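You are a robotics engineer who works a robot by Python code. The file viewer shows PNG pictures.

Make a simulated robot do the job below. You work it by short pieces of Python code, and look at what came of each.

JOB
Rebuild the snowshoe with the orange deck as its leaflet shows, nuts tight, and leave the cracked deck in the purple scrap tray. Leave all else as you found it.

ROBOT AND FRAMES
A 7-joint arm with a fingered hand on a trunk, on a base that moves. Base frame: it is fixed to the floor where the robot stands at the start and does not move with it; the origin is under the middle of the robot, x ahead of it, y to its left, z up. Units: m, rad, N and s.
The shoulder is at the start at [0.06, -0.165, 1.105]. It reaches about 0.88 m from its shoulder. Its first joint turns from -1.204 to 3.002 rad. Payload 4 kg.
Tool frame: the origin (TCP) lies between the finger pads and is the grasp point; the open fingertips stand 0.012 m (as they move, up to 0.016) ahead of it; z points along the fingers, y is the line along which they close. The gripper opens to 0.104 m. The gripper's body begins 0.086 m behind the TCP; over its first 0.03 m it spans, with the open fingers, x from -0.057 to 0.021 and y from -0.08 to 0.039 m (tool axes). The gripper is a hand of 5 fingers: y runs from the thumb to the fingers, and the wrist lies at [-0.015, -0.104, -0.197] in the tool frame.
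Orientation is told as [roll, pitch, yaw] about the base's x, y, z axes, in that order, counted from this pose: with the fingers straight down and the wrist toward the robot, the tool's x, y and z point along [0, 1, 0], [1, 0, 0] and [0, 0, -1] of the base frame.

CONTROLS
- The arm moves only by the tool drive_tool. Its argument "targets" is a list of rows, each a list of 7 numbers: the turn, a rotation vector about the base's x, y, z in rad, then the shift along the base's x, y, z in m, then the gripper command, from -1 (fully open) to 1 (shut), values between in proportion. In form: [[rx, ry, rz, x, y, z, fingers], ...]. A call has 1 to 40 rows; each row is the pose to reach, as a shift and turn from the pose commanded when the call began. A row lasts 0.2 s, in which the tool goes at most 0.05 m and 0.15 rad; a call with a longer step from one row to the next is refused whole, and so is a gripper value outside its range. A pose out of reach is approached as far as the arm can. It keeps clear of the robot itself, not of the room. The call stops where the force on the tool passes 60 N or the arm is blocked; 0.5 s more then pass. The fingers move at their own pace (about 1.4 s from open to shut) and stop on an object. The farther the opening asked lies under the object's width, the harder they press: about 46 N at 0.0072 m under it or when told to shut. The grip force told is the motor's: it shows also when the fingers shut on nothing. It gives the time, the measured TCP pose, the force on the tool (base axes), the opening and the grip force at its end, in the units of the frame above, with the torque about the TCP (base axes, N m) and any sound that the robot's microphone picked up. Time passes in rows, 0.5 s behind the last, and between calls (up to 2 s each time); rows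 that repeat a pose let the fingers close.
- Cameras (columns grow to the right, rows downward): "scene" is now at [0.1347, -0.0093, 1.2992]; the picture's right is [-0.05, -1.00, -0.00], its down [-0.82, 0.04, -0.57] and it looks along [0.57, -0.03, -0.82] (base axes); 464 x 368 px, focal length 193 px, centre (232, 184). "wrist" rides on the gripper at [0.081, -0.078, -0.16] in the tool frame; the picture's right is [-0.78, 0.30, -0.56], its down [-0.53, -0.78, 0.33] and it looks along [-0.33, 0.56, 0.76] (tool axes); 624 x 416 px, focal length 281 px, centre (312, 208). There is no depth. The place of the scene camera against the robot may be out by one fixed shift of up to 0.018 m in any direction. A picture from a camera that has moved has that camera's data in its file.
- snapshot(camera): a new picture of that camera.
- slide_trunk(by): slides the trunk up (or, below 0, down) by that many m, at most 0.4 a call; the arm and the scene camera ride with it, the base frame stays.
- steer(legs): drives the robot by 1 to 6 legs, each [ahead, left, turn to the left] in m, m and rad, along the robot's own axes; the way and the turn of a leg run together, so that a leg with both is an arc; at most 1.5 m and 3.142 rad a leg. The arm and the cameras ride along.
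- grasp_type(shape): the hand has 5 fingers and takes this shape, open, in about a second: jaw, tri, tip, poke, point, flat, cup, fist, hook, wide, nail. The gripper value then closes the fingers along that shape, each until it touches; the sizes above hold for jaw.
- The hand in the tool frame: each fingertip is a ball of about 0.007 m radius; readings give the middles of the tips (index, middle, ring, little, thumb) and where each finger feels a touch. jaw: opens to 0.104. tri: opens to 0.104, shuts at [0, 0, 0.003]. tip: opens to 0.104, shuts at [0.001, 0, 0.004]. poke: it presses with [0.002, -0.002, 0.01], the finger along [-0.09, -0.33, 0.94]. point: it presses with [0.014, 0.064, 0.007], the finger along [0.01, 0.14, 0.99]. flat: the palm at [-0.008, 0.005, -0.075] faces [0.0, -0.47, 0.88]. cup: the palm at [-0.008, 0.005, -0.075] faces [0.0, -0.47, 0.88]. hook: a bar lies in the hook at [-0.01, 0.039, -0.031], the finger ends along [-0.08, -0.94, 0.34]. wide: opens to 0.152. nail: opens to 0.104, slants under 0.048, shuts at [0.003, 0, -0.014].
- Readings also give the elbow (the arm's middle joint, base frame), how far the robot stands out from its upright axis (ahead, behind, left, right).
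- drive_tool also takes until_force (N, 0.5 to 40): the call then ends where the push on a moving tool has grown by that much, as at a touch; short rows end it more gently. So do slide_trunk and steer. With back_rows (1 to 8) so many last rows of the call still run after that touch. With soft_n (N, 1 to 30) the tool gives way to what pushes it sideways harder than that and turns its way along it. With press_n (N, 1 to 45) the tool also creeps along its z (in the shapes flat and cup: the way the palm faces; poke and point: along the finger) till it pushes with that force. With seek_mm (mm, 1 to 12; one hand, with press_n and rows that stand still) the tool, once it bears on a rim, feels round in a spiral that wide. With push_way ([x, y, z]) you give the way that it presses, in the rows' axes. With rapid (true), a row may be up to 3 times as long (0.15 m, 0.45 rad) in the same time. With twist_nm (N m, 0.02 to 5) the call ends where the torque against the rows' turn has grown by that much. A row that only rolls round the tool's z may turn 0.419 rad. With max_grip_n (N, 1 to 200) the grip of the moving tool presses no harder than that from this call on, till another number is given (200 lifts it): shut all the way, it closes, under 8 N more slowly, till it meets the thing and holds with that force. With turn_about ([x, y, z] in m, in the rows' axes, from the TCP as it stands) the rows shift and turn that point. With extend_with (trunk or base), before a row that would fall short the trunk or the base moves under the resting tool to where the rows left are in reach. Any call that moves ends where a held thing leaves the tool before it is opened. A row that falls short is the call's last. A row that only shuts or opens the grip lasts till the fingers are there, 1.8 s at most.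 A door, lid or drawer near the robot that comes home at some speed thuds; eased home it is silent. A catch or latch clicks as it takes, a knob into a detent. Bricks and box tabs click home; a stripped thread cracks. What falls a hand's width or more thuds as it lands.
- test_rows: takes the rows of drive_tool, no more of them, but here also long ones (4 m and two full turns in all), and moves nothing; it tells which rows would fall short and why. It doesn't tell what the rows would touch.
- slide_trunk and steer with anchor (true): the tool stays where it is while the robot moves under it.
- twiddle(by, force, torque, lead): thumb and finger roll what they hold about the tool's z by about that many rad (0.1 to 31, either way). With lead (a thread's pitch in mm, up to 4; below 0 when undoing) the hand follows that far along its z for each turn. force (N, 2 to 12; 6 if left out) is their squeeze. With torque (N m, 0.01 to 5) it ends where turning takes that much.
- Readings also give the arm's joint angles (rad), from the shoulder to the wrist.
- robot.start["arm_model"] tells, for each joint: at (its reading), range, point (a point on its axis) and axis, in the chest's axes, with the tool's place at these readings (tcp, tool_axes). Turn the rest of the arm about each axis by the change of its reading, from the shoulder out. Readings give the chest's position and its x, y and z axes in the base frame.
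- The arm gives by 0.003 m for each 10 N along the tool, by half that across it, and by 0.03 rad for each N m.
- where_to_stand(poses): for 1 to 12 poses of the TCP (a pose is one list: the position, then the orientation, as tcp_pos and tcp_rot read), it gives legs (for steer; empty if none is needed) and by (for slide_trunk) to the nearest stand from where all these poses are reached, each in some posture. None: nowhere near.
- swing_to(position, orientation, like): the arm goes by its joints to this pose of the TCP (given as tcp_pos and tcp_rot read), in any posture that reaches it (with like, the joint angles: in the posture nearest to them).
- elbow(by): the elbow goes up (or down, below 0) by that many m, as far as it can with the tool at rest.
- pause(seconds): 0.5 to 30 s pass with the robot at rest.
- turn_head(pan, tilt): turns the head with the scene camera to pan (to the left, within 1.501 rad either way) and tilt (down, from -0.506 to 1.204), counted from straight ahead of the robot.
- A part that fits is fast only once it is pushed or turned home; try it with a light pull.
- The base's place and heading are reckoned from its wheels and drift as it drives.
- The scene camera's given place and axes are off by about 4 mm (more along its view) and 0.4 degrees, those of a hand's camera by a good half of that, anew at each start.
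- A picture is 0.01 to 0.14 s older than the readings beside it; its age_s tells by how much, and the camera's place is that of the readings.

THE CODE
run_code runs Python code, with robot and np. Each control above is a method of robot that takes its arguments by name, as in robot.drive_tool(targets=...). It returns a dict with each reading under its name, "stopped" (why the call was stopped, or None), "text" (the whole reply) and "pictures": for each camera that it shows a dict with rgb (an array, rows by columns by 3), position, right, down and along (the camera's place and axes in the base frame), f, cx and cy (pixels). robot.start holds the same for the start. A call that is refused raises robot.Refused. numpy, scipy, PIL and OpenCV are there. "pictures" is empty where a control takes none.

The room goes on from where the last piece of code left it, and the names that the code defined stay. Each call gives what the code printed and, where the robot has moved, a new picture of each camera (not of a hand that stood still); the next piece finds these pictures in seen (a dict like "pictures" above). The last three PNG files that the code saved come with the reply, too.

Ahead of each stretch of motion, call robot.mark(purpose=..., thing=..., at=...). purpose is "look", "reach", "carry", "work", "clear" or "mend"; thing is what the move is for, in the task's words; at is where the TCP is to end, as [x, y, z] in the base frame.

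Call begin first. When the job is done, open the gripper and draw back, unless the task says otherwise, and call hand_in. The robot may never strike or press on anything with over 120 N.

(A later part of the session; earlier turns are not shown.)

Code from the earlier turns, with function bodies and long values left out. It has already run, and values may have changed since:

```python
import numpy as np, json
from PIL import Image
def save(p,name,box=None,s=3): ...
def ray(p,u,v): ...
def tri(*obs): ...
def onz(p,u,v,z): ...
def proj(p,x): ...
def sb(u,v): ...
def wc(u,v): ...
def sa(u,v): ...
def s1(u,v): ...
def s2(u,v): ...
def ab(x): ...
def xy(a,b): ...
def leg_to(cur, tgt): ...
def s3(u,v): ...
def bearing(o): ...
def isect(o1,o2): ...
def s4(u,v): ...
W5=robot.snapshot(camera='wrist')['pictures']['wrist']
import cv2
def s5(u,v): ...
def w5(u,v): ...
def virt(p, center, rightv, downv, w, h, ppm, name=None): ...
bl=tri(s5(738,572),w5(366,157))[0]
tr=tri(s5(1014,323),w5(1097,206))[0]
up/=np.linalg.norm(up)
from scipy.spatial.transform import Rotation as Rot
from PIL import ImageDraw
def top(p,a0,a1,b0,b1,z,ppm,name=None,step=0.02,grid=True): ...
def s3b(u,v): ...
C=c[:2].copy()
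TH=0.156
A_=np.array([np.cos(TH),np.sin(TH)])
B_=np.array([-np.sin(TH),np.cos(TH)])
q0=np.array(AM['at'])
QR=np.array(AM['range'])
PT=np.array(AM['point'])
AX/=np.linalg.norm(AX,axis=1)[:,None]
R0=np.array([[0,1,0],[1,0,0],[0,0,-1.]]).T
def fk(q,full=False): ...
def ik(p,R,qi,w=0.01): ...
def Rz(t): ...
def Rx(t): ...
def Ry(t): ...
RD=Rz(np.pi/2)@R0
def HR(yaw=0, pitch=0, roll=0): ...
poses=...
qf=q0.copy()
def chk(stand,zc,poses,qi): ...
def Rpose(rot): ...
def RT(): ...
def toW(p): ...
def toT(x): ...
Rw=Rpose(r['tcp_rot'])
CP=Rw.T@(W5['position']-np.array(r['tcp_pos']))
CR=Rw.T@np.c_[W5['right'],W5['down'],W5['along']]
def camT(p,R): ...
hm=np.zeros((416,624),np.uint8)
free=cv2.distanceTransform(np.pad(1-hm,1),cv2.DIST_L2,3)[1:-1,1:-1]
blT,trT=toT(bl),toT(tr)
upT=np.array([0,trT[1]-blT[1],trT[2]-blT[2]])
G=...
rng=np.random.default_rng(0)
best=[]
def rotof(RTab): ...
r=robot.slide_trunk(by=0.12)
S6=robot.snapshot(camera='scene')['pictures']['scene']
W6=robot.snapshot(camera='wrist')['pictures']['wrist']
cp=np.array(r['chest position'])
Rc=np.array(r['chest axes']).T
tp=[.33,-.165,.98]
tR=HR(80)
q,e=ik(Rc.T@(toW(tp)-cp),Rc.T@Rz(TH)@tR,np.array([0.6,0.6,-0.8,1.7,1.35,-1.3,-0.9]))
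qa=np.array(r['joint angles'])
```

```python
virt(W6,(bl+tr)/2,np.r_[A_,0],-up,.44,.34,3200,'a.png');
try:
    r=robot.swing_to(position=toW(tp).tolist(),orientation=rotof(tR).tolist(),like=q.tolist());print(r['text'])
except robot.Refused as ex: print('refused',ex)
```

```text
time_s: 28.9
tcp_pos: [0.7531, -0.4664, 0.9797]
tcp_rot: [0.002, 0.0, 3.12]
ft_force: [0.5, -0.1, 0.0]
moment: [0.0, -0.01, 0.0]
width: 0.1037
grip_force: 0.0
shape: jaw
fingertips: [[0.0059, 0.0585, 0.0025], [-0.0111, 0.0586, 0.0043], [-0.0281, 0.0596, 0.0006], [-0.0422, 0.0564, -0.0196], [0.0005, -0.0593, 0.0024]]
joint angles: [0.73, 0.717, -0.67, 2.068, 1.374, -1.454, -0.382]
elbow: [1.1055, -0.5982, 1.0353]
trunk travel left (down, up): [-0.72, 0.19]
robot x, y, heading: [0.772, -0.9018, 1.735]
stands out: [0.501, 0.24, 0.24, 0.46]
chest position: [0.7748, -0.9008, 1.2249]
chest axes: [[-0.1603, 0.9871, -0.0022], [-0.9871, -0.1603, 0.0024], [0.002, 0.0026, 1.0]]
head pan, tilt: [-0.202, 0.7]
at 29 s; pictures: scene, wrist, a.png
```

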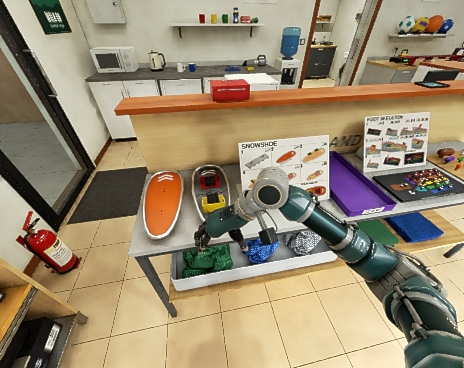

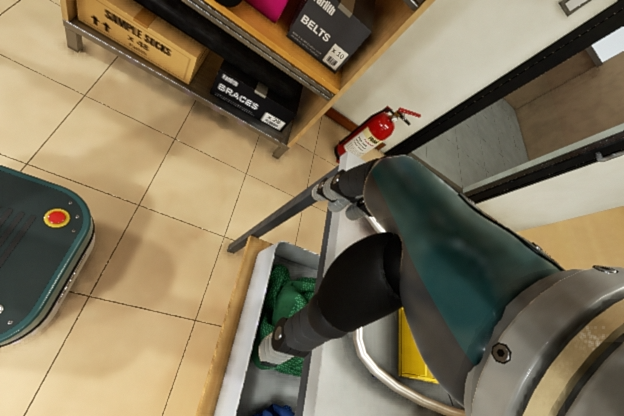

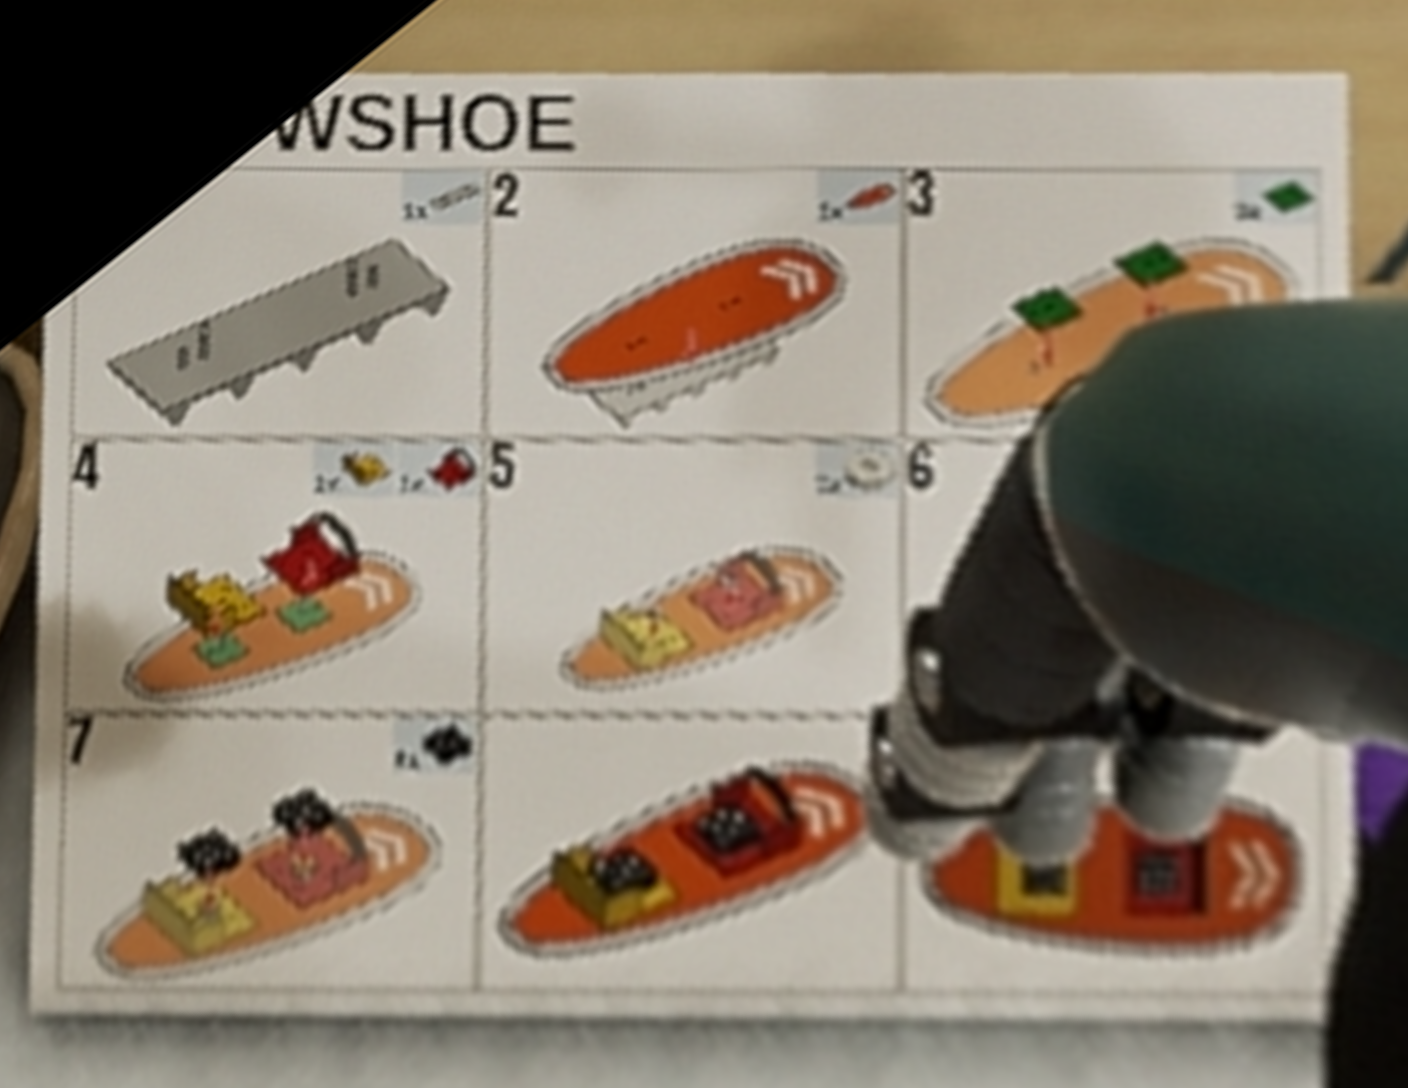

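```python
def best_ik(stand,zc,p,R):
    Rc=Rz(np.pi/2);pc=Rc.T@(np.array(p)-np.r_[stand,zc]);out=[]
    for qi in ([0.6,0.5,-0.9,1.7,0.3,-1.4,1.0],[1.2,0.3,-1.7,1.5,1.,-1.8,2.6],[0.4,0.3,-0.3,1.5,-0.8,-1.8,2.2],[0.2,0.0,0.,1.5,-1.2,-1.6,1.8],[0.6,0.6,-0.8,1.7,1.35,-1.3,-0.9]):
        q,e=ik(pc,Rc.T@R,np.array(qi))
        if e<1e-3 and q[5]<0:
            m=np.minimum(q-QR[:,0],QR[:,1]-q).min();out.append((m,q))
    if not out: return None
    m,q=max(out,key=lambda t:t[0]);pts=fk(q,True)[2]@Rc.T+np.r_[stand,zc]
    return round(m,2),q.round(2).tolist(),pts[3].round(2).tolist()
poses={'toe-90':([.335,.29,.85],HR(-90)),'toe-90up':([.335,.29,.92],HR(-90)),'heel-90':([.335,.15,.85],HR(-90)),'heel90':([.335,.15,.85],HR(90)),'park.5':([.5,.05,.8],HR(0)),'park.85':([.85,.05,.8],HR(0)),'park.85-45':([.85,.05,.8],HR(-45)),
'orL90':([.015,.25,.82],HR(90)),'orR-90':([.195,.25,.82],HR(-90))}
for st in ([.12,-.32],[.2,-.32],[.28,-.32]):
  for zc in (1.225,1.33):
    print(st,zc)
    for n,(p,R) in poses.items(): print('  ',n,best_ik(st,zc,p,R))
```

```text
[0.12, -0.32] 1.225
   toe-90 (np.float64(0.29), [1.32, 0.49, -1.7, 1.2, 0.98, -1.72, 2.35], [0.42, 0.04, 1.15])
   toe-90up (np.float64(0.17), [1.42, 0.53, -1.65, 1.3, 1.03, -1.84, 2.33], [0.44, 0.04, 1.18])
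   heel-90 (np.float64(0.13), [1.25, 0.75, -1.71, 1.82, 0.98, -1.87, 2.69], [0.5, -0.01, 1.14])
   heel90 (np.float64(0.77), [0.68, 1.01, -0.87, 1.6, 1.75, -1.24, -1.26], [0.56, -0.13, 1.08])
   park.5 (np.float64(0.5), [0.37, 1.61, -1.22, 2.01, 0.2, -0.41, 1.4], [0.62, -0.25, 1.22])
   park.85 (np.float64(0.19), [0.65, 0.98, 1.21, 0.22, 0.31, -1.2, -1.48], [0.57, -0.15, 1.09])
   park.85-45 (np.float64(0.96), [0.13, 0.75, 0.78, 0.99, 0.51, -1.01, -0.18], [0.52, -0.22, 0.99])
   orL90 (np.float64(0.6), [1.0, 0.2, -1.19, 1.07, 1.48, -1.07, -0.94], [0.33, 0.03, 1.05])
   orR-90 (np.float64(0.18), [1.24, 0.22, -1.69, 1.18, 1.0, -1.83, 2.58], [0.34, 0.06, 1.12])
[0.12, -0.32] 1.33
   toe-90 (np.float64(0.49), [1.16, 0.36, -1.75, 0.92, 0.93, -1.51, 2.34], [0.38, 0.04, 1.2])
   toe-90up (np.float64(0.35), [1.27, 0.45, -1.71, 1.12, 0.96, -1.65, 2.36], [0.41, 0.04, 1.23])
   heel-90 (np.float64(0.29), [1.1, 0.65, -1.79, 1.59, 0.86, -1.68, 2.71], [0.47, -0.01, 1.2])
   heel90 (np.float64(0.87), [0.57, 0.87, -0.89, 1.37, 1.7, -1.14, -1.45], [0.53, -0.13, 1.14])
   park.5 (np.float64(0.78), [-0.07, 1.31, -0.83, 1.74, 0.04, -0.36, 1.36], [0.61, -0.26, 1.23])
   park.85 None
   park.85-45 (np.float64(0.5), [0.22, 0.81, 0.47, 0.54, 0.79, -0.62, -0.3], [0.53, -0.19, 1.11])
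   orL90 (np.float64(0.45), [0.89, 0.05, -1.15, 0.7, 1.51, -0.97, -1.25], [0.28, 0.01, 1.12])
   orR-90 (np.float64(0.4), [1.08, 0.09, -1.75, 0.85, 0.93, -1.61, 2.53], [0.29, 0.04, 1.17])
[0.2, -0.32] 1.225
   toe-90 (np.float64(0.22), [1.31, 0.31, -1.68, 1.12, 1.0, -1.78, 2.43], [0.45, 0.06, 1.14])
   toe-90up (np.float64(0.11), [1.41, 0.36, -1.64, 1.23, 1.06, -1.9, 2.42], [0.46, 0.06, 1.17])
   heel-90 (np.float64(0.06), [1.25, 0.54, -1.7, 1.75, 1.05, -1.95, 2.82], [0.52, 0.02, 1.13])
   heel90 (np.float64(0.83), [0.77, 0.91, -1.01, 1.69, 1.66, -1.15, -1.05], [0.62, -0.1, 1.07])
   park.5 (np.float64(0.35), [0.27, 1.48, -1.09, 2.17, 0.17, -0.68, 1.4], [0.7, -0.24, 1.18])
   park.85 (np.float64(0.94), [-0.22, 0.96, 0.51, 1.05, 1.42, -1.01, -0.87], [0.65, -0.28, 1.04])
   park.85-45 (np.float64(0.93), [-0.13, 0.66, 0.69, 1.38, 0.51, -1.08, 0.14], [0.58, -0.28, 0.97])
   orL90 (np.float64(0.39), [1.04, -0.01, -1.23, 0.87, 1.46, -1.03, -0.92], [0.34, 0.04, 1.06])
   orR-90 (np.float64(0.16), [1.23, 0.0, -1.68, 0.97, 1.01, -1.85, 2.59], [0.34, 0.06, 1.11])
[0.2, -0.32] 1.33
   toe-90 (np.float64(0.43), [1.15, 0.18, -1.74, 0.83, 0.94, -1.57, 2.39], [0.4, 0.05, 1.19])
   toe-90up (np.float64(0.29), [1.26, 0.28, -1.7, 1.04, 0.98, -1.72, 2.43], [0.44, 0.05, 1.23])
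   heel-90 (np.float64(0.2), [1.09, 0.46, -1.77, 1.53, 0.9, -1.77, 2.8], [0.49, 0.01, 1.18])
   heel90 (np.float64(0.98), [0.65, 0.79, -1.05, 1.46, 1.62, -1.03, -1.25], [0.59, -0.1, 1.14])
   park.5 (np.float64(0.63), [-0.01, 1.21, -0.89, 1.88, 0.0, -0.59, 1.35], [0.67, -0.25, 1.2])
   park.85 (np.float64(0.61), [0.09, 0.82, 0.44, 0.64, 1.35, -0.94, -1.23], [0.62, -0.22, 1.11])
   park.85-45 (np.float64(1.05), [0.22, 1.31, -1.04, 1.08, 0.67, -0.27, 1.37], [0.68, -0.23, 1.23])
   orL90 (np.float64(0.16), [0.96, -0.24, -1.12, 0.31, 1.53, -0.92, -1.36], [0.26, 0.01, 1.15])
   orR-90 (np.float64(0.23), [1.06, -0.17, -1.75, 0.55, 0.94, -1.6, 2.48], [0.28, 0.03, 1.17])
[0.28, -0.32] 1.225
   toe-90 (np.float64(0.19), [1.3, 0.11, -1.67, 0.96, 1.02, -1.82, 2.46], [0.46, 0.07, 1.13])
   toe-90up (np.float64(0.07), [1.4, 0.16, -1.62, 1.08, 1.07, -1.94, 2.47], [0.47, 0.07, 1.17])
   heel-90 (np.float64(0.06), [1.3, 0.32, -1.76, 1.63, 1.16, -1.95, 2.93], [0.53, 0.05, 1.13])
   heel90 (np.float64(0.8), [0.88, 0.78, -1.16, 1.71, 1.56, -1.07, -0.86], [0.67, -0.06, 1.07])
   park.5 (np.float64(0.25), [0.19, 1.26, -0.96, 2.26, 0.16, -0.98, 1.3], [0.76, -0.23, 1.11])
   park.85 (np.float64(0.88), [-0.27, 0.72, 0.67, 1.43, 1.11, -1.13, -0.66], [0.67, -0.31, 0.98])
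   park.85-45 (np.float64(0.84), [-0.05, 1.64, -0.79, 1.67, 0.48, -0.53, 1.78], [0.78, -0.25, 1.24])
   orL90 (np.float64(0.1), [1.1, -0.31, -1.19, 0.47, 1.47, -0.99, -1.03], [0.32, 0.03, 1.09])
   orR-90 (np.float64(0.11), [1.21, -0.29, -1.69, 0.6, 1.01, -1.81, 2.52], [0.33, 0.04, 1.11])
[0.28, -0.32] 1.33
   toe-90 (np.float64(0.35), [1.13, -0.05, -1.73, 0.6, 0.95, -1.59, 2.39], [0.41, 0.04, 1.18])
   toe-90up (np.float64(0.25), [1.25, 0.07, -1.69, 0.88, 0.99, -1.75, 2.45], [0.45, 0.06, 1.22])
   heel-90 (np.float64(0.15), [1.07, 0.26, -1.75, 1.4, 0.94, -1.83, 2.85], [0.51, 0.03, 1.17])
   heel90 (np.float64(1.02), [0.75, 0.68, -1.21, 1.49, 1.54, -0.93, -1.06], [0.64, -0.07, 1.13])
   park.5 (np.float64(0.55), [0.04, 1.04, -0.93, 1.97, -0.04, -0.82, 1.29], [0.73, -0.24, 1.15])
   park.85 (np.float64(0.94), [-0.22, 0.73, 0.44, 1.14, 1.26, -0.85, -0.86], [0.67, -0.3, 1.08])
   park.85-45 (np.float64(1.12), [-0.03, 1.32, -0.77, 1.4, 0.33, -0.51, 1.68], [0.77, -0.25, 1.23])
   orL90 None
   orR-90 None
at 29 s; pictures: none, as the robot has not moved
```

```python
robot.mark(purpose="reach",thing="black pad on the heel binding",at=toW([.25,.113,.98]).tolist())
cur=r['robot x, y, heading']
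L=leg_to(cur,[*xy(0.2,-0.32),cur[2]]);print(L)
r=robot.steer(legs=[L]);print(r['text'])
r=robot.slide_trunk(by=0.055,anchor=True)
robot.turn_head(pan=-0.25,tilt=0.9)
r=robot.grasp_type(shape='tri');print(r['text'])
S7=robot.snapshot(camera='scene')['pictures']['scene'];W7=robot.snapshot(camera='wrist')['pictures']['wrist']
save(S7,'a.png',s=3);save(W7,'b.png',s=2)
```

```text
[0.2787570934998546, 0.07920882744804339, 0.0]
time_s: 31.6
tcp_pos: [0.6257, -0.2084, 0.9796]
tcp_rot: [0.005, -0.001, 3.123]
ft_force: [0.0, -0.2, -0.5]
moment: [-0.04, 0.0, 0.02]
width: 0.1037
grip_force: 0.1
shape: jaw
fingertips: [[0.0059, 0.0585, 0.0025], [-0.0111, 0.0586, 0.0043], [-0.0281, 0.0596, 0.0006], [-0.0422, 0.0564, -0.0196], [0.0005, -0.0593, 0.0024]]
joint angles: [0.73, 0.717, -0.67, 2.068, 1.374, -1.454, -0.384]
elbow: [0.9828, -0.341, 1.0384]
trunk travel left (down, up): [-0.72, 0.19]
robot x, y, heading: [0.6473, -0.6471, 1.732]
stands out: [0.501, 0.24, 0.24, 0.46]
chest position: [0.6505, -0.6439, 1.2262]
chest axes: [[-0.1646, 0.9864, -0.0024], [-0.9864, -0.1645, 0.0024], [0.0019, 0.0028, 1.0]]
head pan, tilt: [-0.202, 0.7]
time_s: 35.2
tcp_pos: [0.6256, -0.2086, 0.9797]
tcp_rot: [0.005, -0.001, 3.123]
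ft_force: [-0.1, 0.6, -0.8]
moment: [-0.04, 0.0, -0.06]
width: 0.102
grip_force: 0.0
shape: tri
fingertips: [[0.0085, 0.0581, 0.0029], [-0.0084, 0.0588, 0.0037], [-0.0247, -0.0071, -0.0513], [-0.0365, -0.0097, -0.0558], [0.0005, -0.0593, 0.0024]]
joint angles: [0.627, 0.723, -0.709, 2.03, 1.297, -1.36, -0.466]
elbow: [0.9848, -0.3614, 1.0749]
trunk travel left (down, up): [-0.775, 0.135]
robot x, y, heading: [0.6472, -0.6468, 1.732]
stands out: [0.501, 0.24, 0.24, 0.461]
chest position: [0.651, -0.6434, 1.2785]
chest axes: [[-0.1645, 0.9864, -0.0021], [-0.9864, -0.1645, 0.0025], [0.0021, 0.0025, 1.0]]
head pan, tilt: [-0.248, 0.901]
at 35 s; pictures: scene, wrist, a.png, b.png
```

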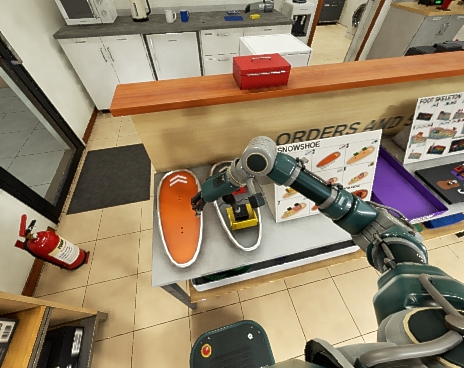

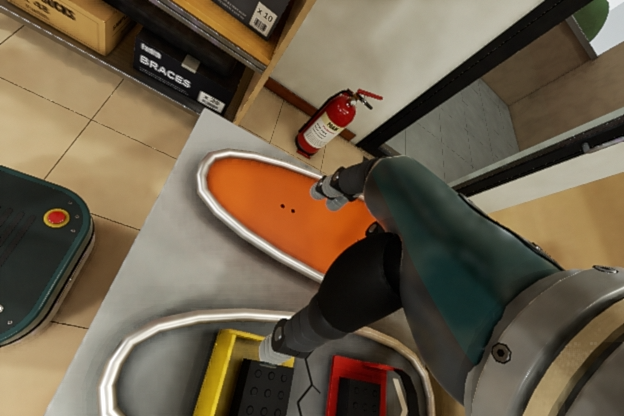

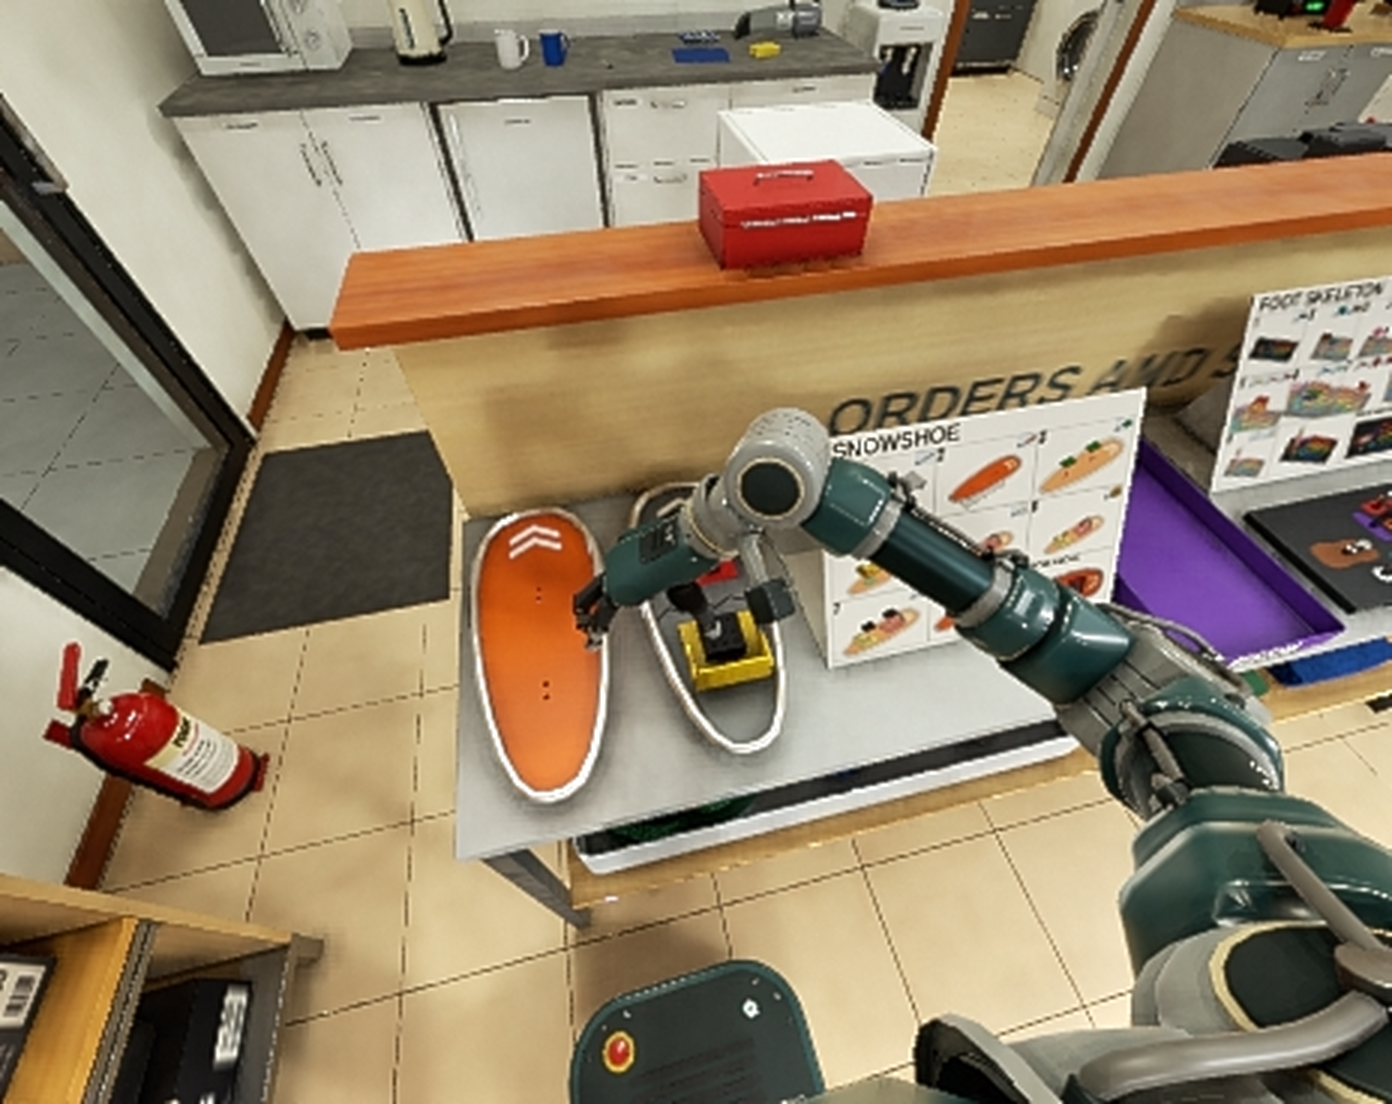

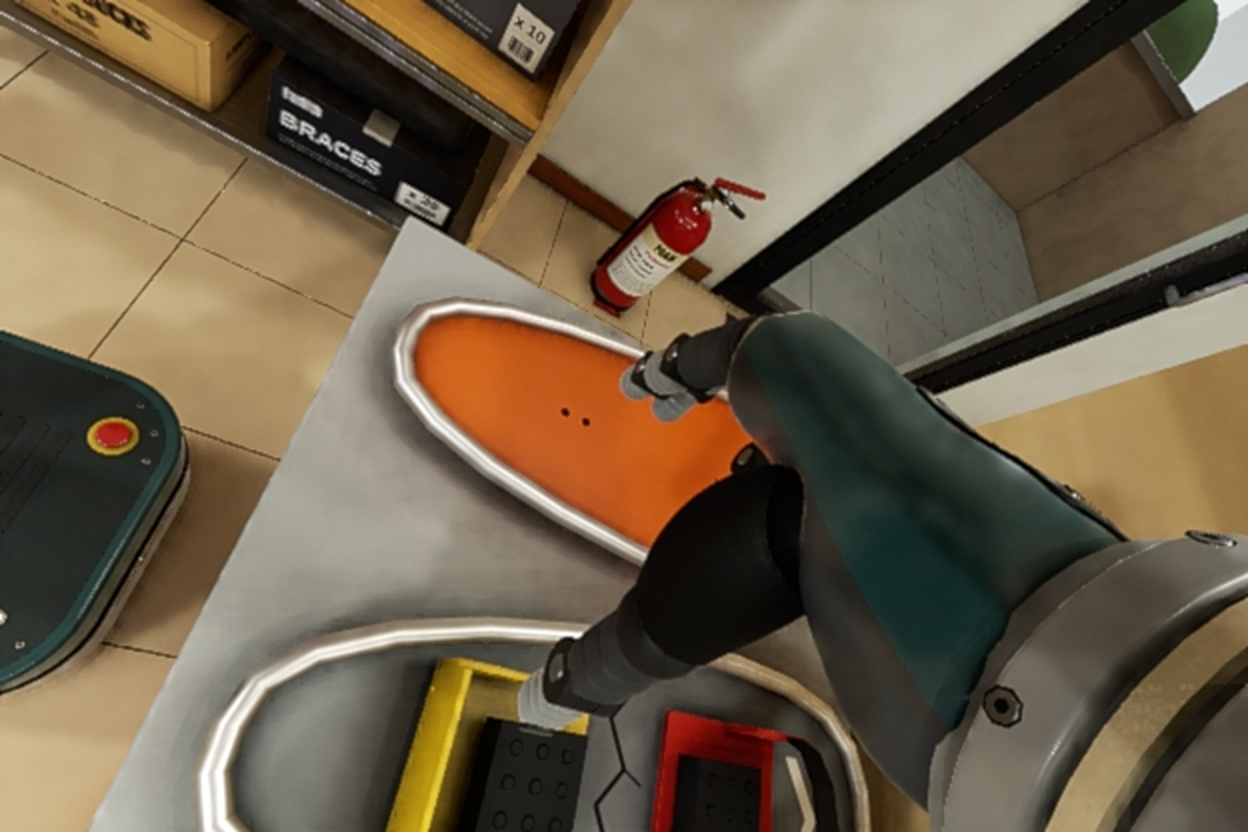

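```python
def s7(u,v): return (S7,u/3,v/3)
def w7(u,v): return (W7,u/2,v/2)
for n,o in dict(corner=(s7(456,857),w7(410,218)),h4=(s7(546,697),w7(565,412)),h3=(s7(546,683),w7(586,422))).items():
    x,e=tri(*o);print(n,x,e,ab(x))
for o in [w7(410,218),w7(92,830),w7(250,520),s7(456,857),s7(1000,722),s7(830,667),s7(463,520)]: print(ab(onz(*o,0.787)))
from scipy.spatial.transform import Slerp
from scipy.interpolate import CubicSpline, PchipInterpolator
ST={'r':r,'g':-1.0}
LOG=[]
def pose(r=None):
    r=r or ST['r'];return toT(r['tcp_pos']),Rz(TH).T@Rpose(r['tcp_rot'])
def G(w): return float(np.clip(1-2*w/0.104,-1,1))
def fT(r=None): r=r or ST['r'];return (Rz(TH).T@np.array(r['ft_force'])).round(1)
def rep(r=None,tag=''):
    r=r or ST['r'];p,R=pose(r);e=Rot.from_matrix(R@RD.T).as_euler('yxz',degrees=True)
    extra={k:v for k,v in r.items() if k not in ('text','pictures','tcp_pos','tcp_rot','ft_force','moment','width','grip_force','shape','fingertips','joint angles','elbow','trunk travel left (down, up)','robot x, y, heading','stands out','chest position','chest axes','head pan, tilt') and v is not None}
    print(tag,'p',p.round(4),'ypr',e[::-1].round(1),'F',fT(r),'M',(Rz(TH).T@np.array(r['moment'])).round(2),'w',r['width'],'gf',r['grip_force'],extra)
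def path(wps,v=0.035,w=0.12,rad=0.02,start=None,ease=True):
    """wps: list of (p,R,g); None keeps the last. Gives absolute poses, corners rounded."""
    p0,Rs=start or pose();Ps=[np.array(p0)];Rl=[Rs];Gs=[ST['g']]
    for p,R,g in wps:
        Ps.append(Ps[-1] if p is None else np.array(p,float));Rl.append(Rl[-1] if R is None else R);Gs.append(Gs[-1] if g is None else g)
    Ps=np.array(Ps);RR=Rot.from_matrix(Rl)
    seg=[max(np.linalg.norm(Ps[i+1]-Ps[i])/v,(RR[i+1]*RR[i].inv()).magnitude()/w,1e-3) for i in range(len(Ps)-1)]
    T=np.r_[0,np.cumsum(seg)];n=int(np.ceil(T[-1]+(1.5 if ease else 0)));n=max(n,1)
    if ease and n>2:
        vel=np.minimum(1,np.minimum(np.arange(n)+.7,n-np.arange(n)-.3)/1.7);s=np.cumsum(vel)/vel.sum()*T[-1]
    else: s=np.arange(1,n+1)/n*T[-1]
    s=np.minimum(s,T[-1]);out=[];sl=Slerp(T,RR)
    lin=lambda t:np.array([np.interp(t,T,Ps[:,k]) for k in range(3)])
    for t in s:
        h=min(rad/v,t,T[-1]-t);p=np.mean([lin(t+x) for x in np.linspace(-h,h,7)],axis=0)
        out.append((p,sl(t).as_matrix(),float(np.interp(t,T,Gs))))
    return out
def rows_of(seq,start=None):
    p0,Rs=start or pose();M=Rz(TH)
    return [[*(M@Rot.from_matrix(R@Rs.T).as_rotvec()),*(M@(p-p0)),float(np.clip(g,-1,1))] for p,R,g in seq]
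def run(seq,start=None,tag='',**kw):
    rows=[[float(x) for x in row] for row in rows_of(seq,start)]
    r=robot.drive_tool(targets=rows,**kw);ST['r']=r;ST['g']=seq[-1][2];ST['cmd']=(seq[-1][0],seq[-1][1]);rep(r,tag);return r
def go(wps,v=0.035,w=0.12,rad=0.02,start=None,hold=0,tag='',ease=True,**kw):
    seq=path(wps,v,w,rad,start,ease);seq+= [seq[-1]]*hold
    return run(seq,start,tag,**kw)
def test(wps,**k):
    print(robot.test_rows(targets=[[float(x) for x in row] for row in rows_of(path(wps,**k))])['text'])
def snap(cam='wrist'):
    p=dict(robot.snapshot(camera=cam)['pictures'][cam]);p['pose']=pose();p['r']=ST['r'];LOG.append((cam,p));return p
top(W7,0.2,0.46,0,0.4,0.85,3000,'a.png');
```

```text
corner [ 0.3957 -0.3529  0.7745] [0.0022, 0.0022] [-0.005  0.003  0.774]
h4 [ 0.4887 -0.1891  0.8079] [0.0012, 0.0012] [0.112 0.15  0.808]
h3 [ 0.4883 -0.1723  0.8114] [0.0009, 0.0009] [0.115 0.167 0.811]
[0.004 0.005 0.787]
[0.373 0.001 0.787]
[0.239 0.001 0.787]
[ 0.    -0.003  0.787]
[ 0.651 -0.008  0.787]
[0.476 0.113 0.787]
[0.005 0.494 0.787]
at 35 s; pictures: a.png
```

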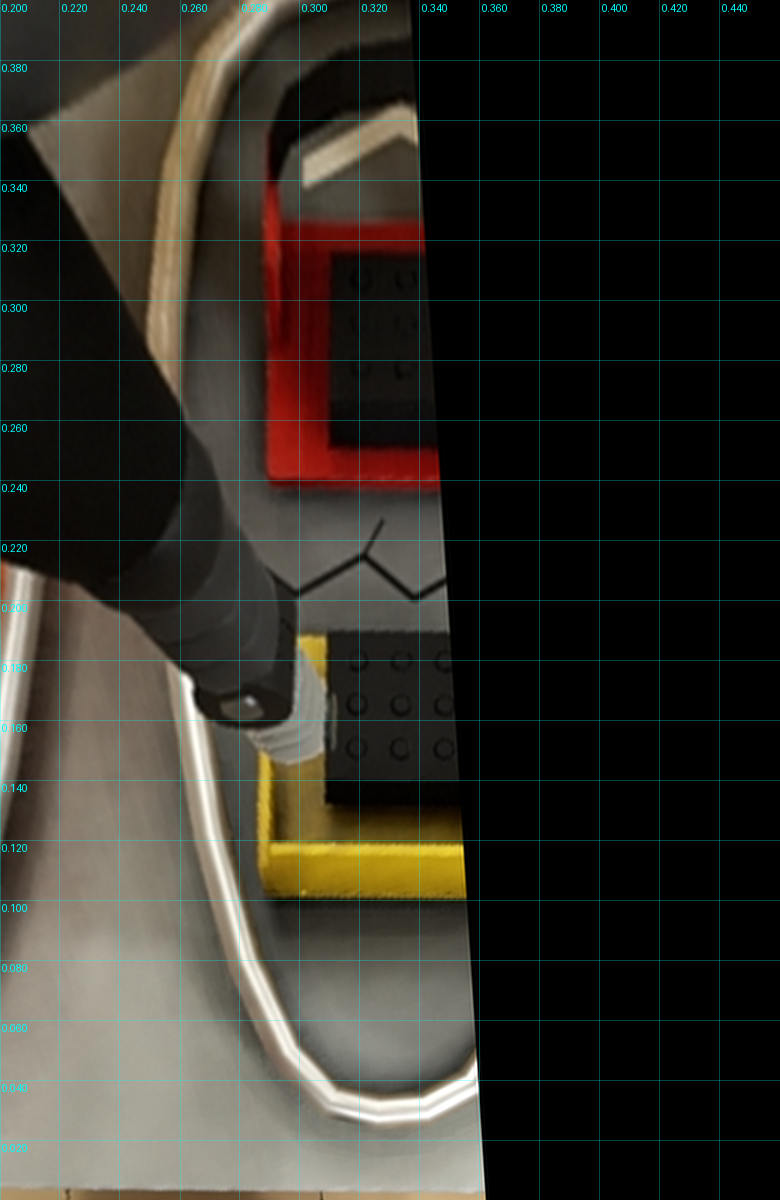

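```python
def armT(q,r=None):
    r=r or ST['r'];cp=np.array(r['chest position']);Rc=np.array(r['chest axes']).T
    R=np.eye(3);t=np.zeros(3);pts=[];axs=[]
    for i in range(7):
        pts.append(toT(Rc@(R@PT[i]+t)+cp));axs.append(Rz(TH).T@Rc@R@AX[i])
        Ri=Rot.from_rotvec(AX[i]*(q[i]-q0[i])).as_matrix();t=R@(PT[i]-Ri@PT[i])+t;R=R@Ri
    return np.array(pts),np.array(axs)
def ikT(p,R,qi=None,r=None):
    r=r or ST['r'];cp=np.array(r['chest position']);Rc=np.array(r['chest axes']).T
    return ik(Rc.T@(toW(p)-cp),Rc.T@Rz(TH)@R,np.array(r['joint angles'] if qi is None else qi))
def cyl(c,ax,rad,hl,n=24,m=2):
    u=np.cross(ax,[.3,.5,.8]);u/=np.linalg.norm(u);v=np.cross(ax,u)
    return np.array([c+ax*s+rad*(np.cos(t)*u+np.sin(t)*v) for s in np.linspace(-hl,hl,m) for t in np.linspace(0,2*np.pi,n)])
def draw(p,pts,name,box=None,s=4,col=(255,0,255),im=None):
    box=box or (0,0,p['rgb'].shape[1],p['rgb'].shape[0])
    if im is None:
        im=Image.fromarray(np.asarray(p['rgb']).astype('uint8')).crop(box);im=im.resize((int(im.width*s),int(im.height*s)),Image.LANCZOS)
    d=ImageDraw.Draw(im)
    for x in pts:
        u,v=(proj(p,toW(x))-np.array(box[:2]))*s;d.ellipse([u-1.5,v-1.5,u+1.5,v+1.5],fill=col)
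    im.save(name);return im
pts,axs=armT(r['joint angles'])
draw(S7,np.r_[cyl(pts[5],axs[5],.037,.042),cyl((pts[5]+pts[3])/2,axs[4],.036,.1,m=4)],'a.png',(180,120,400,270),6)
print(pts.round(3),axs.round(2))
print('leaflet top left',tri(s5(717,342),(S6,230+72/9,110+292/9),(W6,0,0))[0] if 0 else ab(tri(s5(717,342),(S6,230+72/9,110+292/9))[0]))
LF=np.array([np.array([.472+.415*s,.108+.147*t,.7965+.2525*t]) for s in np.linspace(0,1,43) for t in np.linspace(0,1,31)])
def clear(p,R,qi=None):
    q,e=ikT(p,R,qi);pts,axs=armT(q)
    body=np.r_[cyl(pts[5],axs[5],.04,.048,m=4),cyl((pts[5]+pts[3])/2,axs[4],.04,.16,m=17),cyl(pts[6],axs[6],.038,.04,m=4),cyl(np.array(p)+R@CP,R@CR[:,2],.025,.02)]
    d=np.linalg.norm(body[:,None]-LF[None],axis=2).min()
    slab=np.hypot(np.maximum(0.375-body[:,1],0),np.maximum(1.155-body[:,2],0)).min()
    return dict(err=round(e,4),leaf=round(d,3),slab=round(slab,3),q=q.round(2).tolist(),m=round(np.minimum(q-QR[:,0],QR[:,1]-q).min(),2))
print(clear([.334,.163,.848],HR(90)));print(clear([.334,.163,.848],HR(80)));print(clear([.334,.163,.83],HR(90)))
```

```text
[[ 0.292 -0.265  1.279]
 [ 0.362 -0.264  1.279]
 [ 0.429 -0.219  1.217]
 [ 0.576 -0.095  1.074]
 [ 0.508 -0.021  1.101]
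 [ 0.348  0.104  1.178]
 [ 0.315  0.11   1.134]] [[ 1.    0.01  0.  ]
 [ 0.01 -0.81 -0.59]
 [ 0.66  0.45 -0.61]
 [ 0.57  0.24  0.79]
 [-0.74  0.58  0.35]
 [ 0.51  0.82 -0.27]
 [-0.59  0.1  -0.8 ]]
leaflet top left [0.472 0.257 1.055]
{'err': np.float64(0.0), 'leaf': np.float64(0.013), 'slab': np.float64(0.185), 'q': [0.53, 0.71, -0.69, 1.52, 1.45, -1.29, -1.18], 'm': np.float64(0.71)}
{'err': np.float64(0.0), 'leaf': np.float64(0.026), 'slab': np.float64(0.197), 'q': [0.49, 0.74, -0.68, 1.59, 1.39, -1.19, -0.99], 'm': np.float64(0.82)}
{'err': np.float64(0.0), 'leaf': np.float64(0.007), 'slab': np.float64(0.195), 'q': [0.52, 0.69, -0.7, 1.48, 1.44, -1.27, -1.21], 'm': np.float64(0.74)}
at 35 s; pictures: a.png
```

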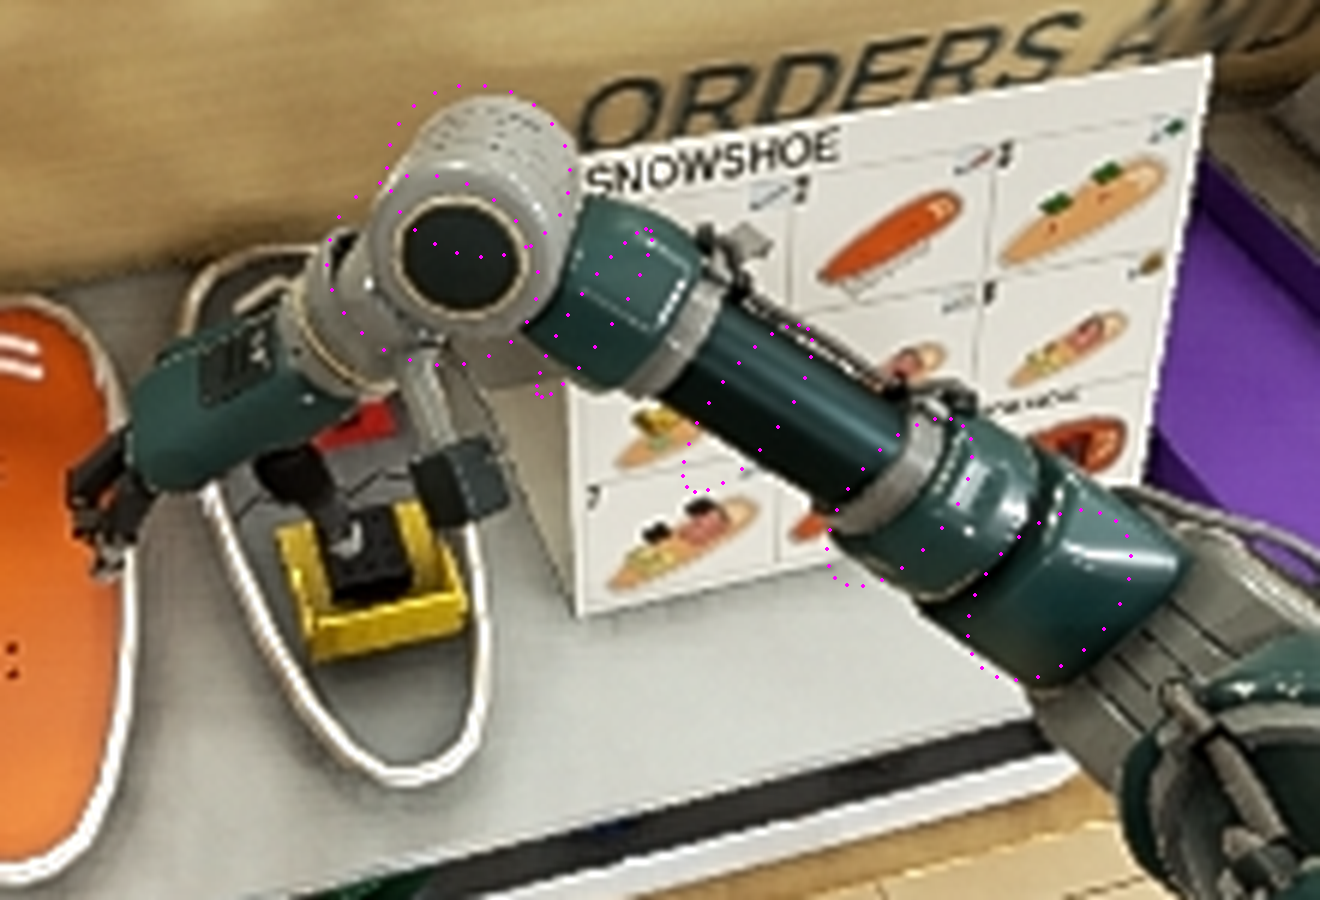

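```python
W7['pose']=pose();W7['r']=ST['r'];LOG.append(('wrist',W7))
Rp=HR(90,0,-10);print(clear([.334,.165,.848],Rp))
robot.mark(purpose="reach",thing="black pad on the heel binding",at=toW([.334,.166,.848]).tolist())
go([([.334,.163,.912],Rp,G(.074))])
print(ST['r']['fingertips'])
W8=snap();S8=snap('scene')
save(W8,'a.png',(130,120,450,400),4)
```

```text
{'err': np.float64(0.0), 'leaf': np.float64(0.037), 'slab': np.float64(0.208), 'q': [0.46, 0.77, -0.68, 1.65, 1.39, -1.13, -1.21], 'm': np.float64(0.86)}
 p [0.3345 0.1612 0.9123] ypr [ 89.8   0.2 -10.3] F [-0.5  0.2  0.2] M [ 0.02 -0.01  0.  ] w 0.0742 gf 0.2 {'time_s': 37.0, "joints allow a turn about the tool's z of": [3.142, -2.618]}
[[0.0088, 0.0441, 0.004], [-0.0088, 0.0438, 0.0047], [-0.0251, -0.0066, -0.0559], [-0.0364, -0.0086, -0.0617], [0.0005, -0.0441, 0.003]]
at 37 s; pictures: scene, wrist, a.png
```

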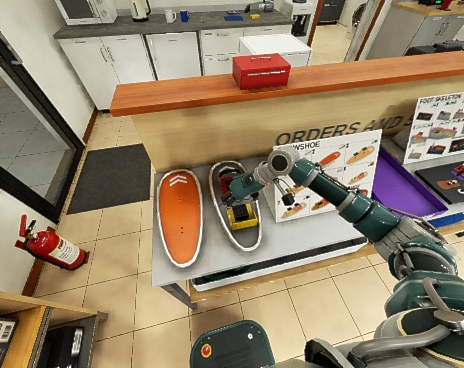

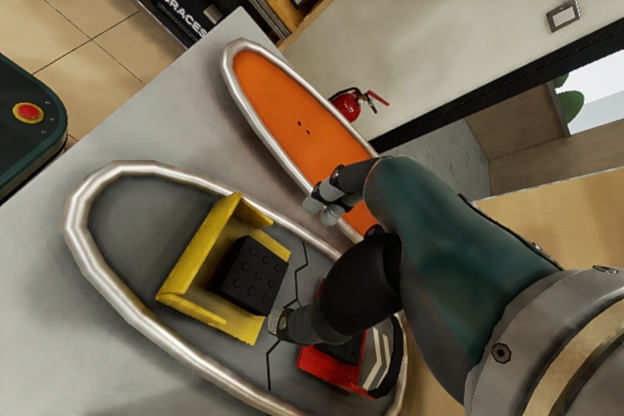

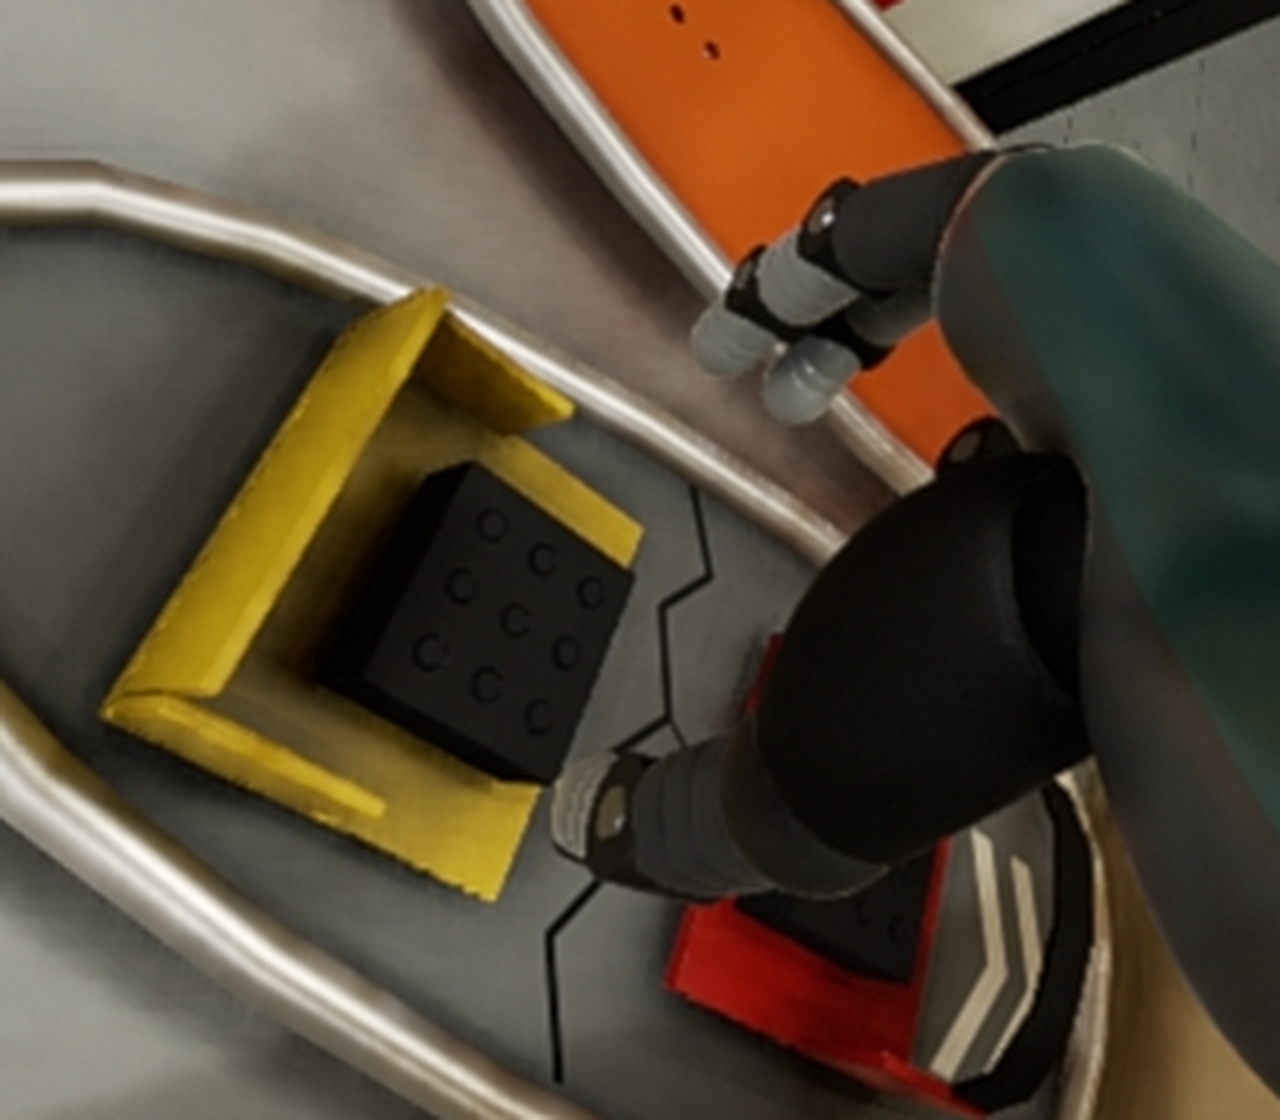

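```python
def crop(p,box,s,name,gam=1.0,ticks=True):
    a=np.asarray(p['rgb']).astype(float)/255;a=(a**gam*255).astype('uint8')
    im=Image.fromarray(a).crop(box);im=im.resize((int(im.width*s),int(im.height*s)),Image.BICUBIC)
    if name: im.save(name)
    return im
crop(W7,(180,300,440,416),5,'a.png',0.55)
crop(W8,(140,180,320,360),6,'b.png',0.55);
```

```text
at 37 s; pictures: a.png, b.png
```

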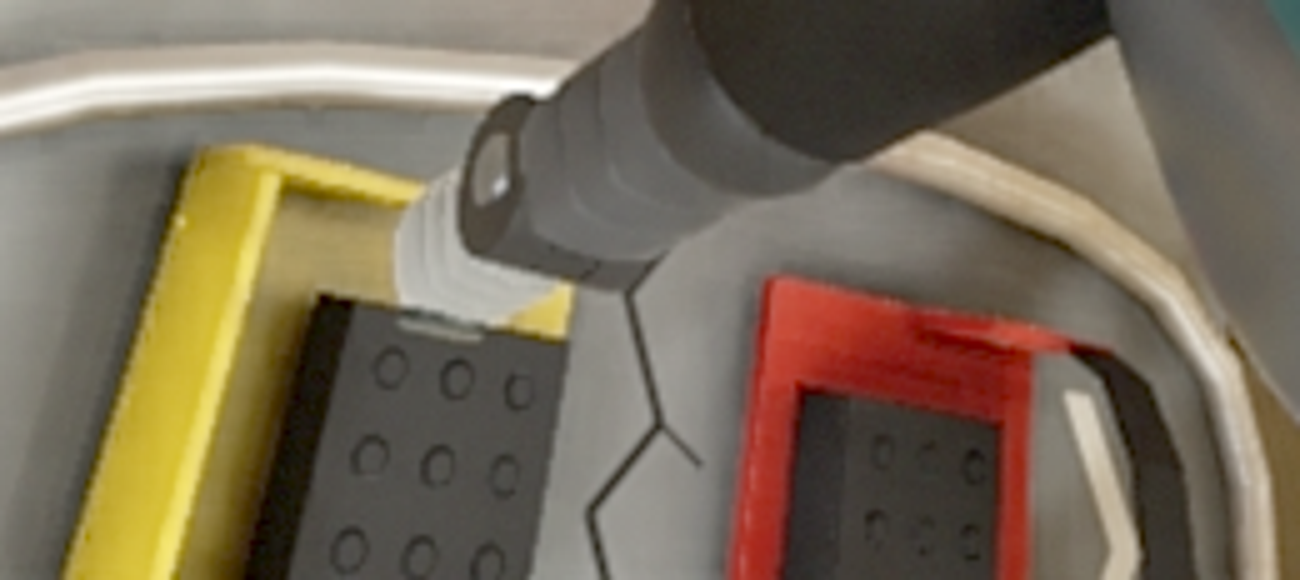

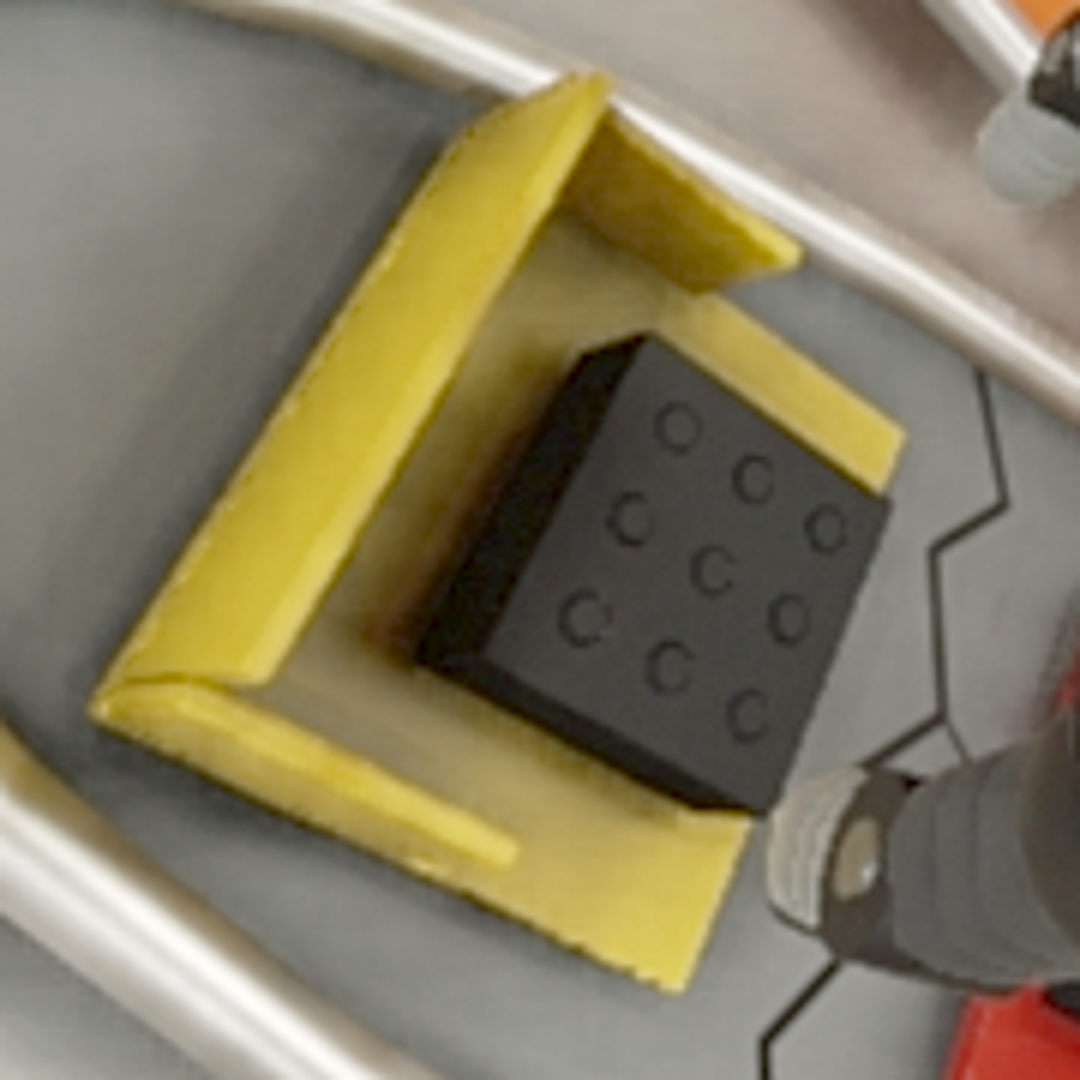

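```python
def K(p,box,s): return lambda u,v:(p,box[0]+u/s,box[1]+v/s)
def triT(*o): x,e=tri(*o);return toT(x).round(4),e
def onT(o,z): return toT(onz(*o,z)).round(4)
a=K(W7,(180,300),5);b=K(W8,(140,180),6)
for n,o in dict(c_ln=(a(354,302),b(650,333)),c_lf=(a(568,341),b(890,503)),bot=(a(318,294),b(578,355)),st11=(a(392,367),b(678,427)),st22=(a(437,466),b(713,569)),st33=(a(488,561),b(749,715)),st13=(a(519,390),b(826,529)),st31=(a(350,548),b(585,618)),
   crack=(a(660,426),b(942,716)),crack2=(a(630,292),b(933,552)),wall=(a(280,175),b(612,88)),plate=(a(574,284),b(906,434))).items(): print(n,*triT(*o))
```

```text
c_ln [0.3091 0.1447 0.8399] [0.0005, 0.0005]
c_lf [0.3093 0.1955 0.8398] [0.0004, 0.0004]
bot [0.309  0.1451 0.8186] [0.0002, 0.0002]
st11 [0.319  0.1554 0.8405] [0.0003, 0.0003]
st22 [0.3344 0.1697 0.8411] [0.0005, 0.0005]
st33 [0.3492 0.186  0.8391] [0.0005, 0.0005]
st13 [0.3196 0.1851 0.8409] [0.0005, 0.0005]
st31 [0.3492 0.1554 0.8395] [0.0004, 0.0004]
crack [0.3237 0.2426 0.81  ] [0.0003, 0.0003]
crack2 [0.2968 0.2306 0.8068] [0.0003, 0.0003]
wall [0.2906 0.1161 0.8575] [0.0002, 0.0002]
plate [0.2984 0.193  0.8415] [0.0001, 0.0001]
at 37 s; pictures: none, as the robot has not moved
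```

```python
def onax(o,ax,val):
    p,d=ray(*o);p=toT(p);d=Rz(TH).T@d;return (p+d*(val-p[ax])/d[ax]).round(4)
for n,o in dict(pl_lf=b(906,434),pl_rf=b(683,990),pl_rn=b(90,708),wall_foot=b(715,290),pad_rn=b(415,660),pad_rf=b(700,808)).items(): print(n,onT(o,.8186))
for n,o in dict(pad_rn=b(482,655),pad_rf=b(765,813)).items(): print(n,onT(o,.840))
print(onax(b(803,250),0,.286),onax(b(795,266),0,.290),onax(b(520,845),0,.379),onax(b(510,866),0,.383),onax(b(268,683),1,.116),onax(b(165,705),0,.383))
```

```text
pl_lf [0.2864 0.2079 0.8186]
pl_rf [0.3828 0.2065 0.8186]
pl_rn [0.3822 0.1108 0.8186]
wall_foot [0.2857 0.1615 0.8186]
pad_rn [0.3597 0.1451 0.8186]
pad_rf [0.3591 0.1973 0.8186]
pad_rn [0.36   0.1445 0.84  ]
pad_rf [0.3603 0.1947 0.84  ]
[0.286  0.159  0.8469] [0.29   0.1581 0.8484] [0.379  0.1585 0.8451] [0.383  0.1536 0.8547] [0.3775 0.116  0.8575] [0.383  0.1093 0.8515]
at 37 s; pictures: none, as the robot has not moved
```

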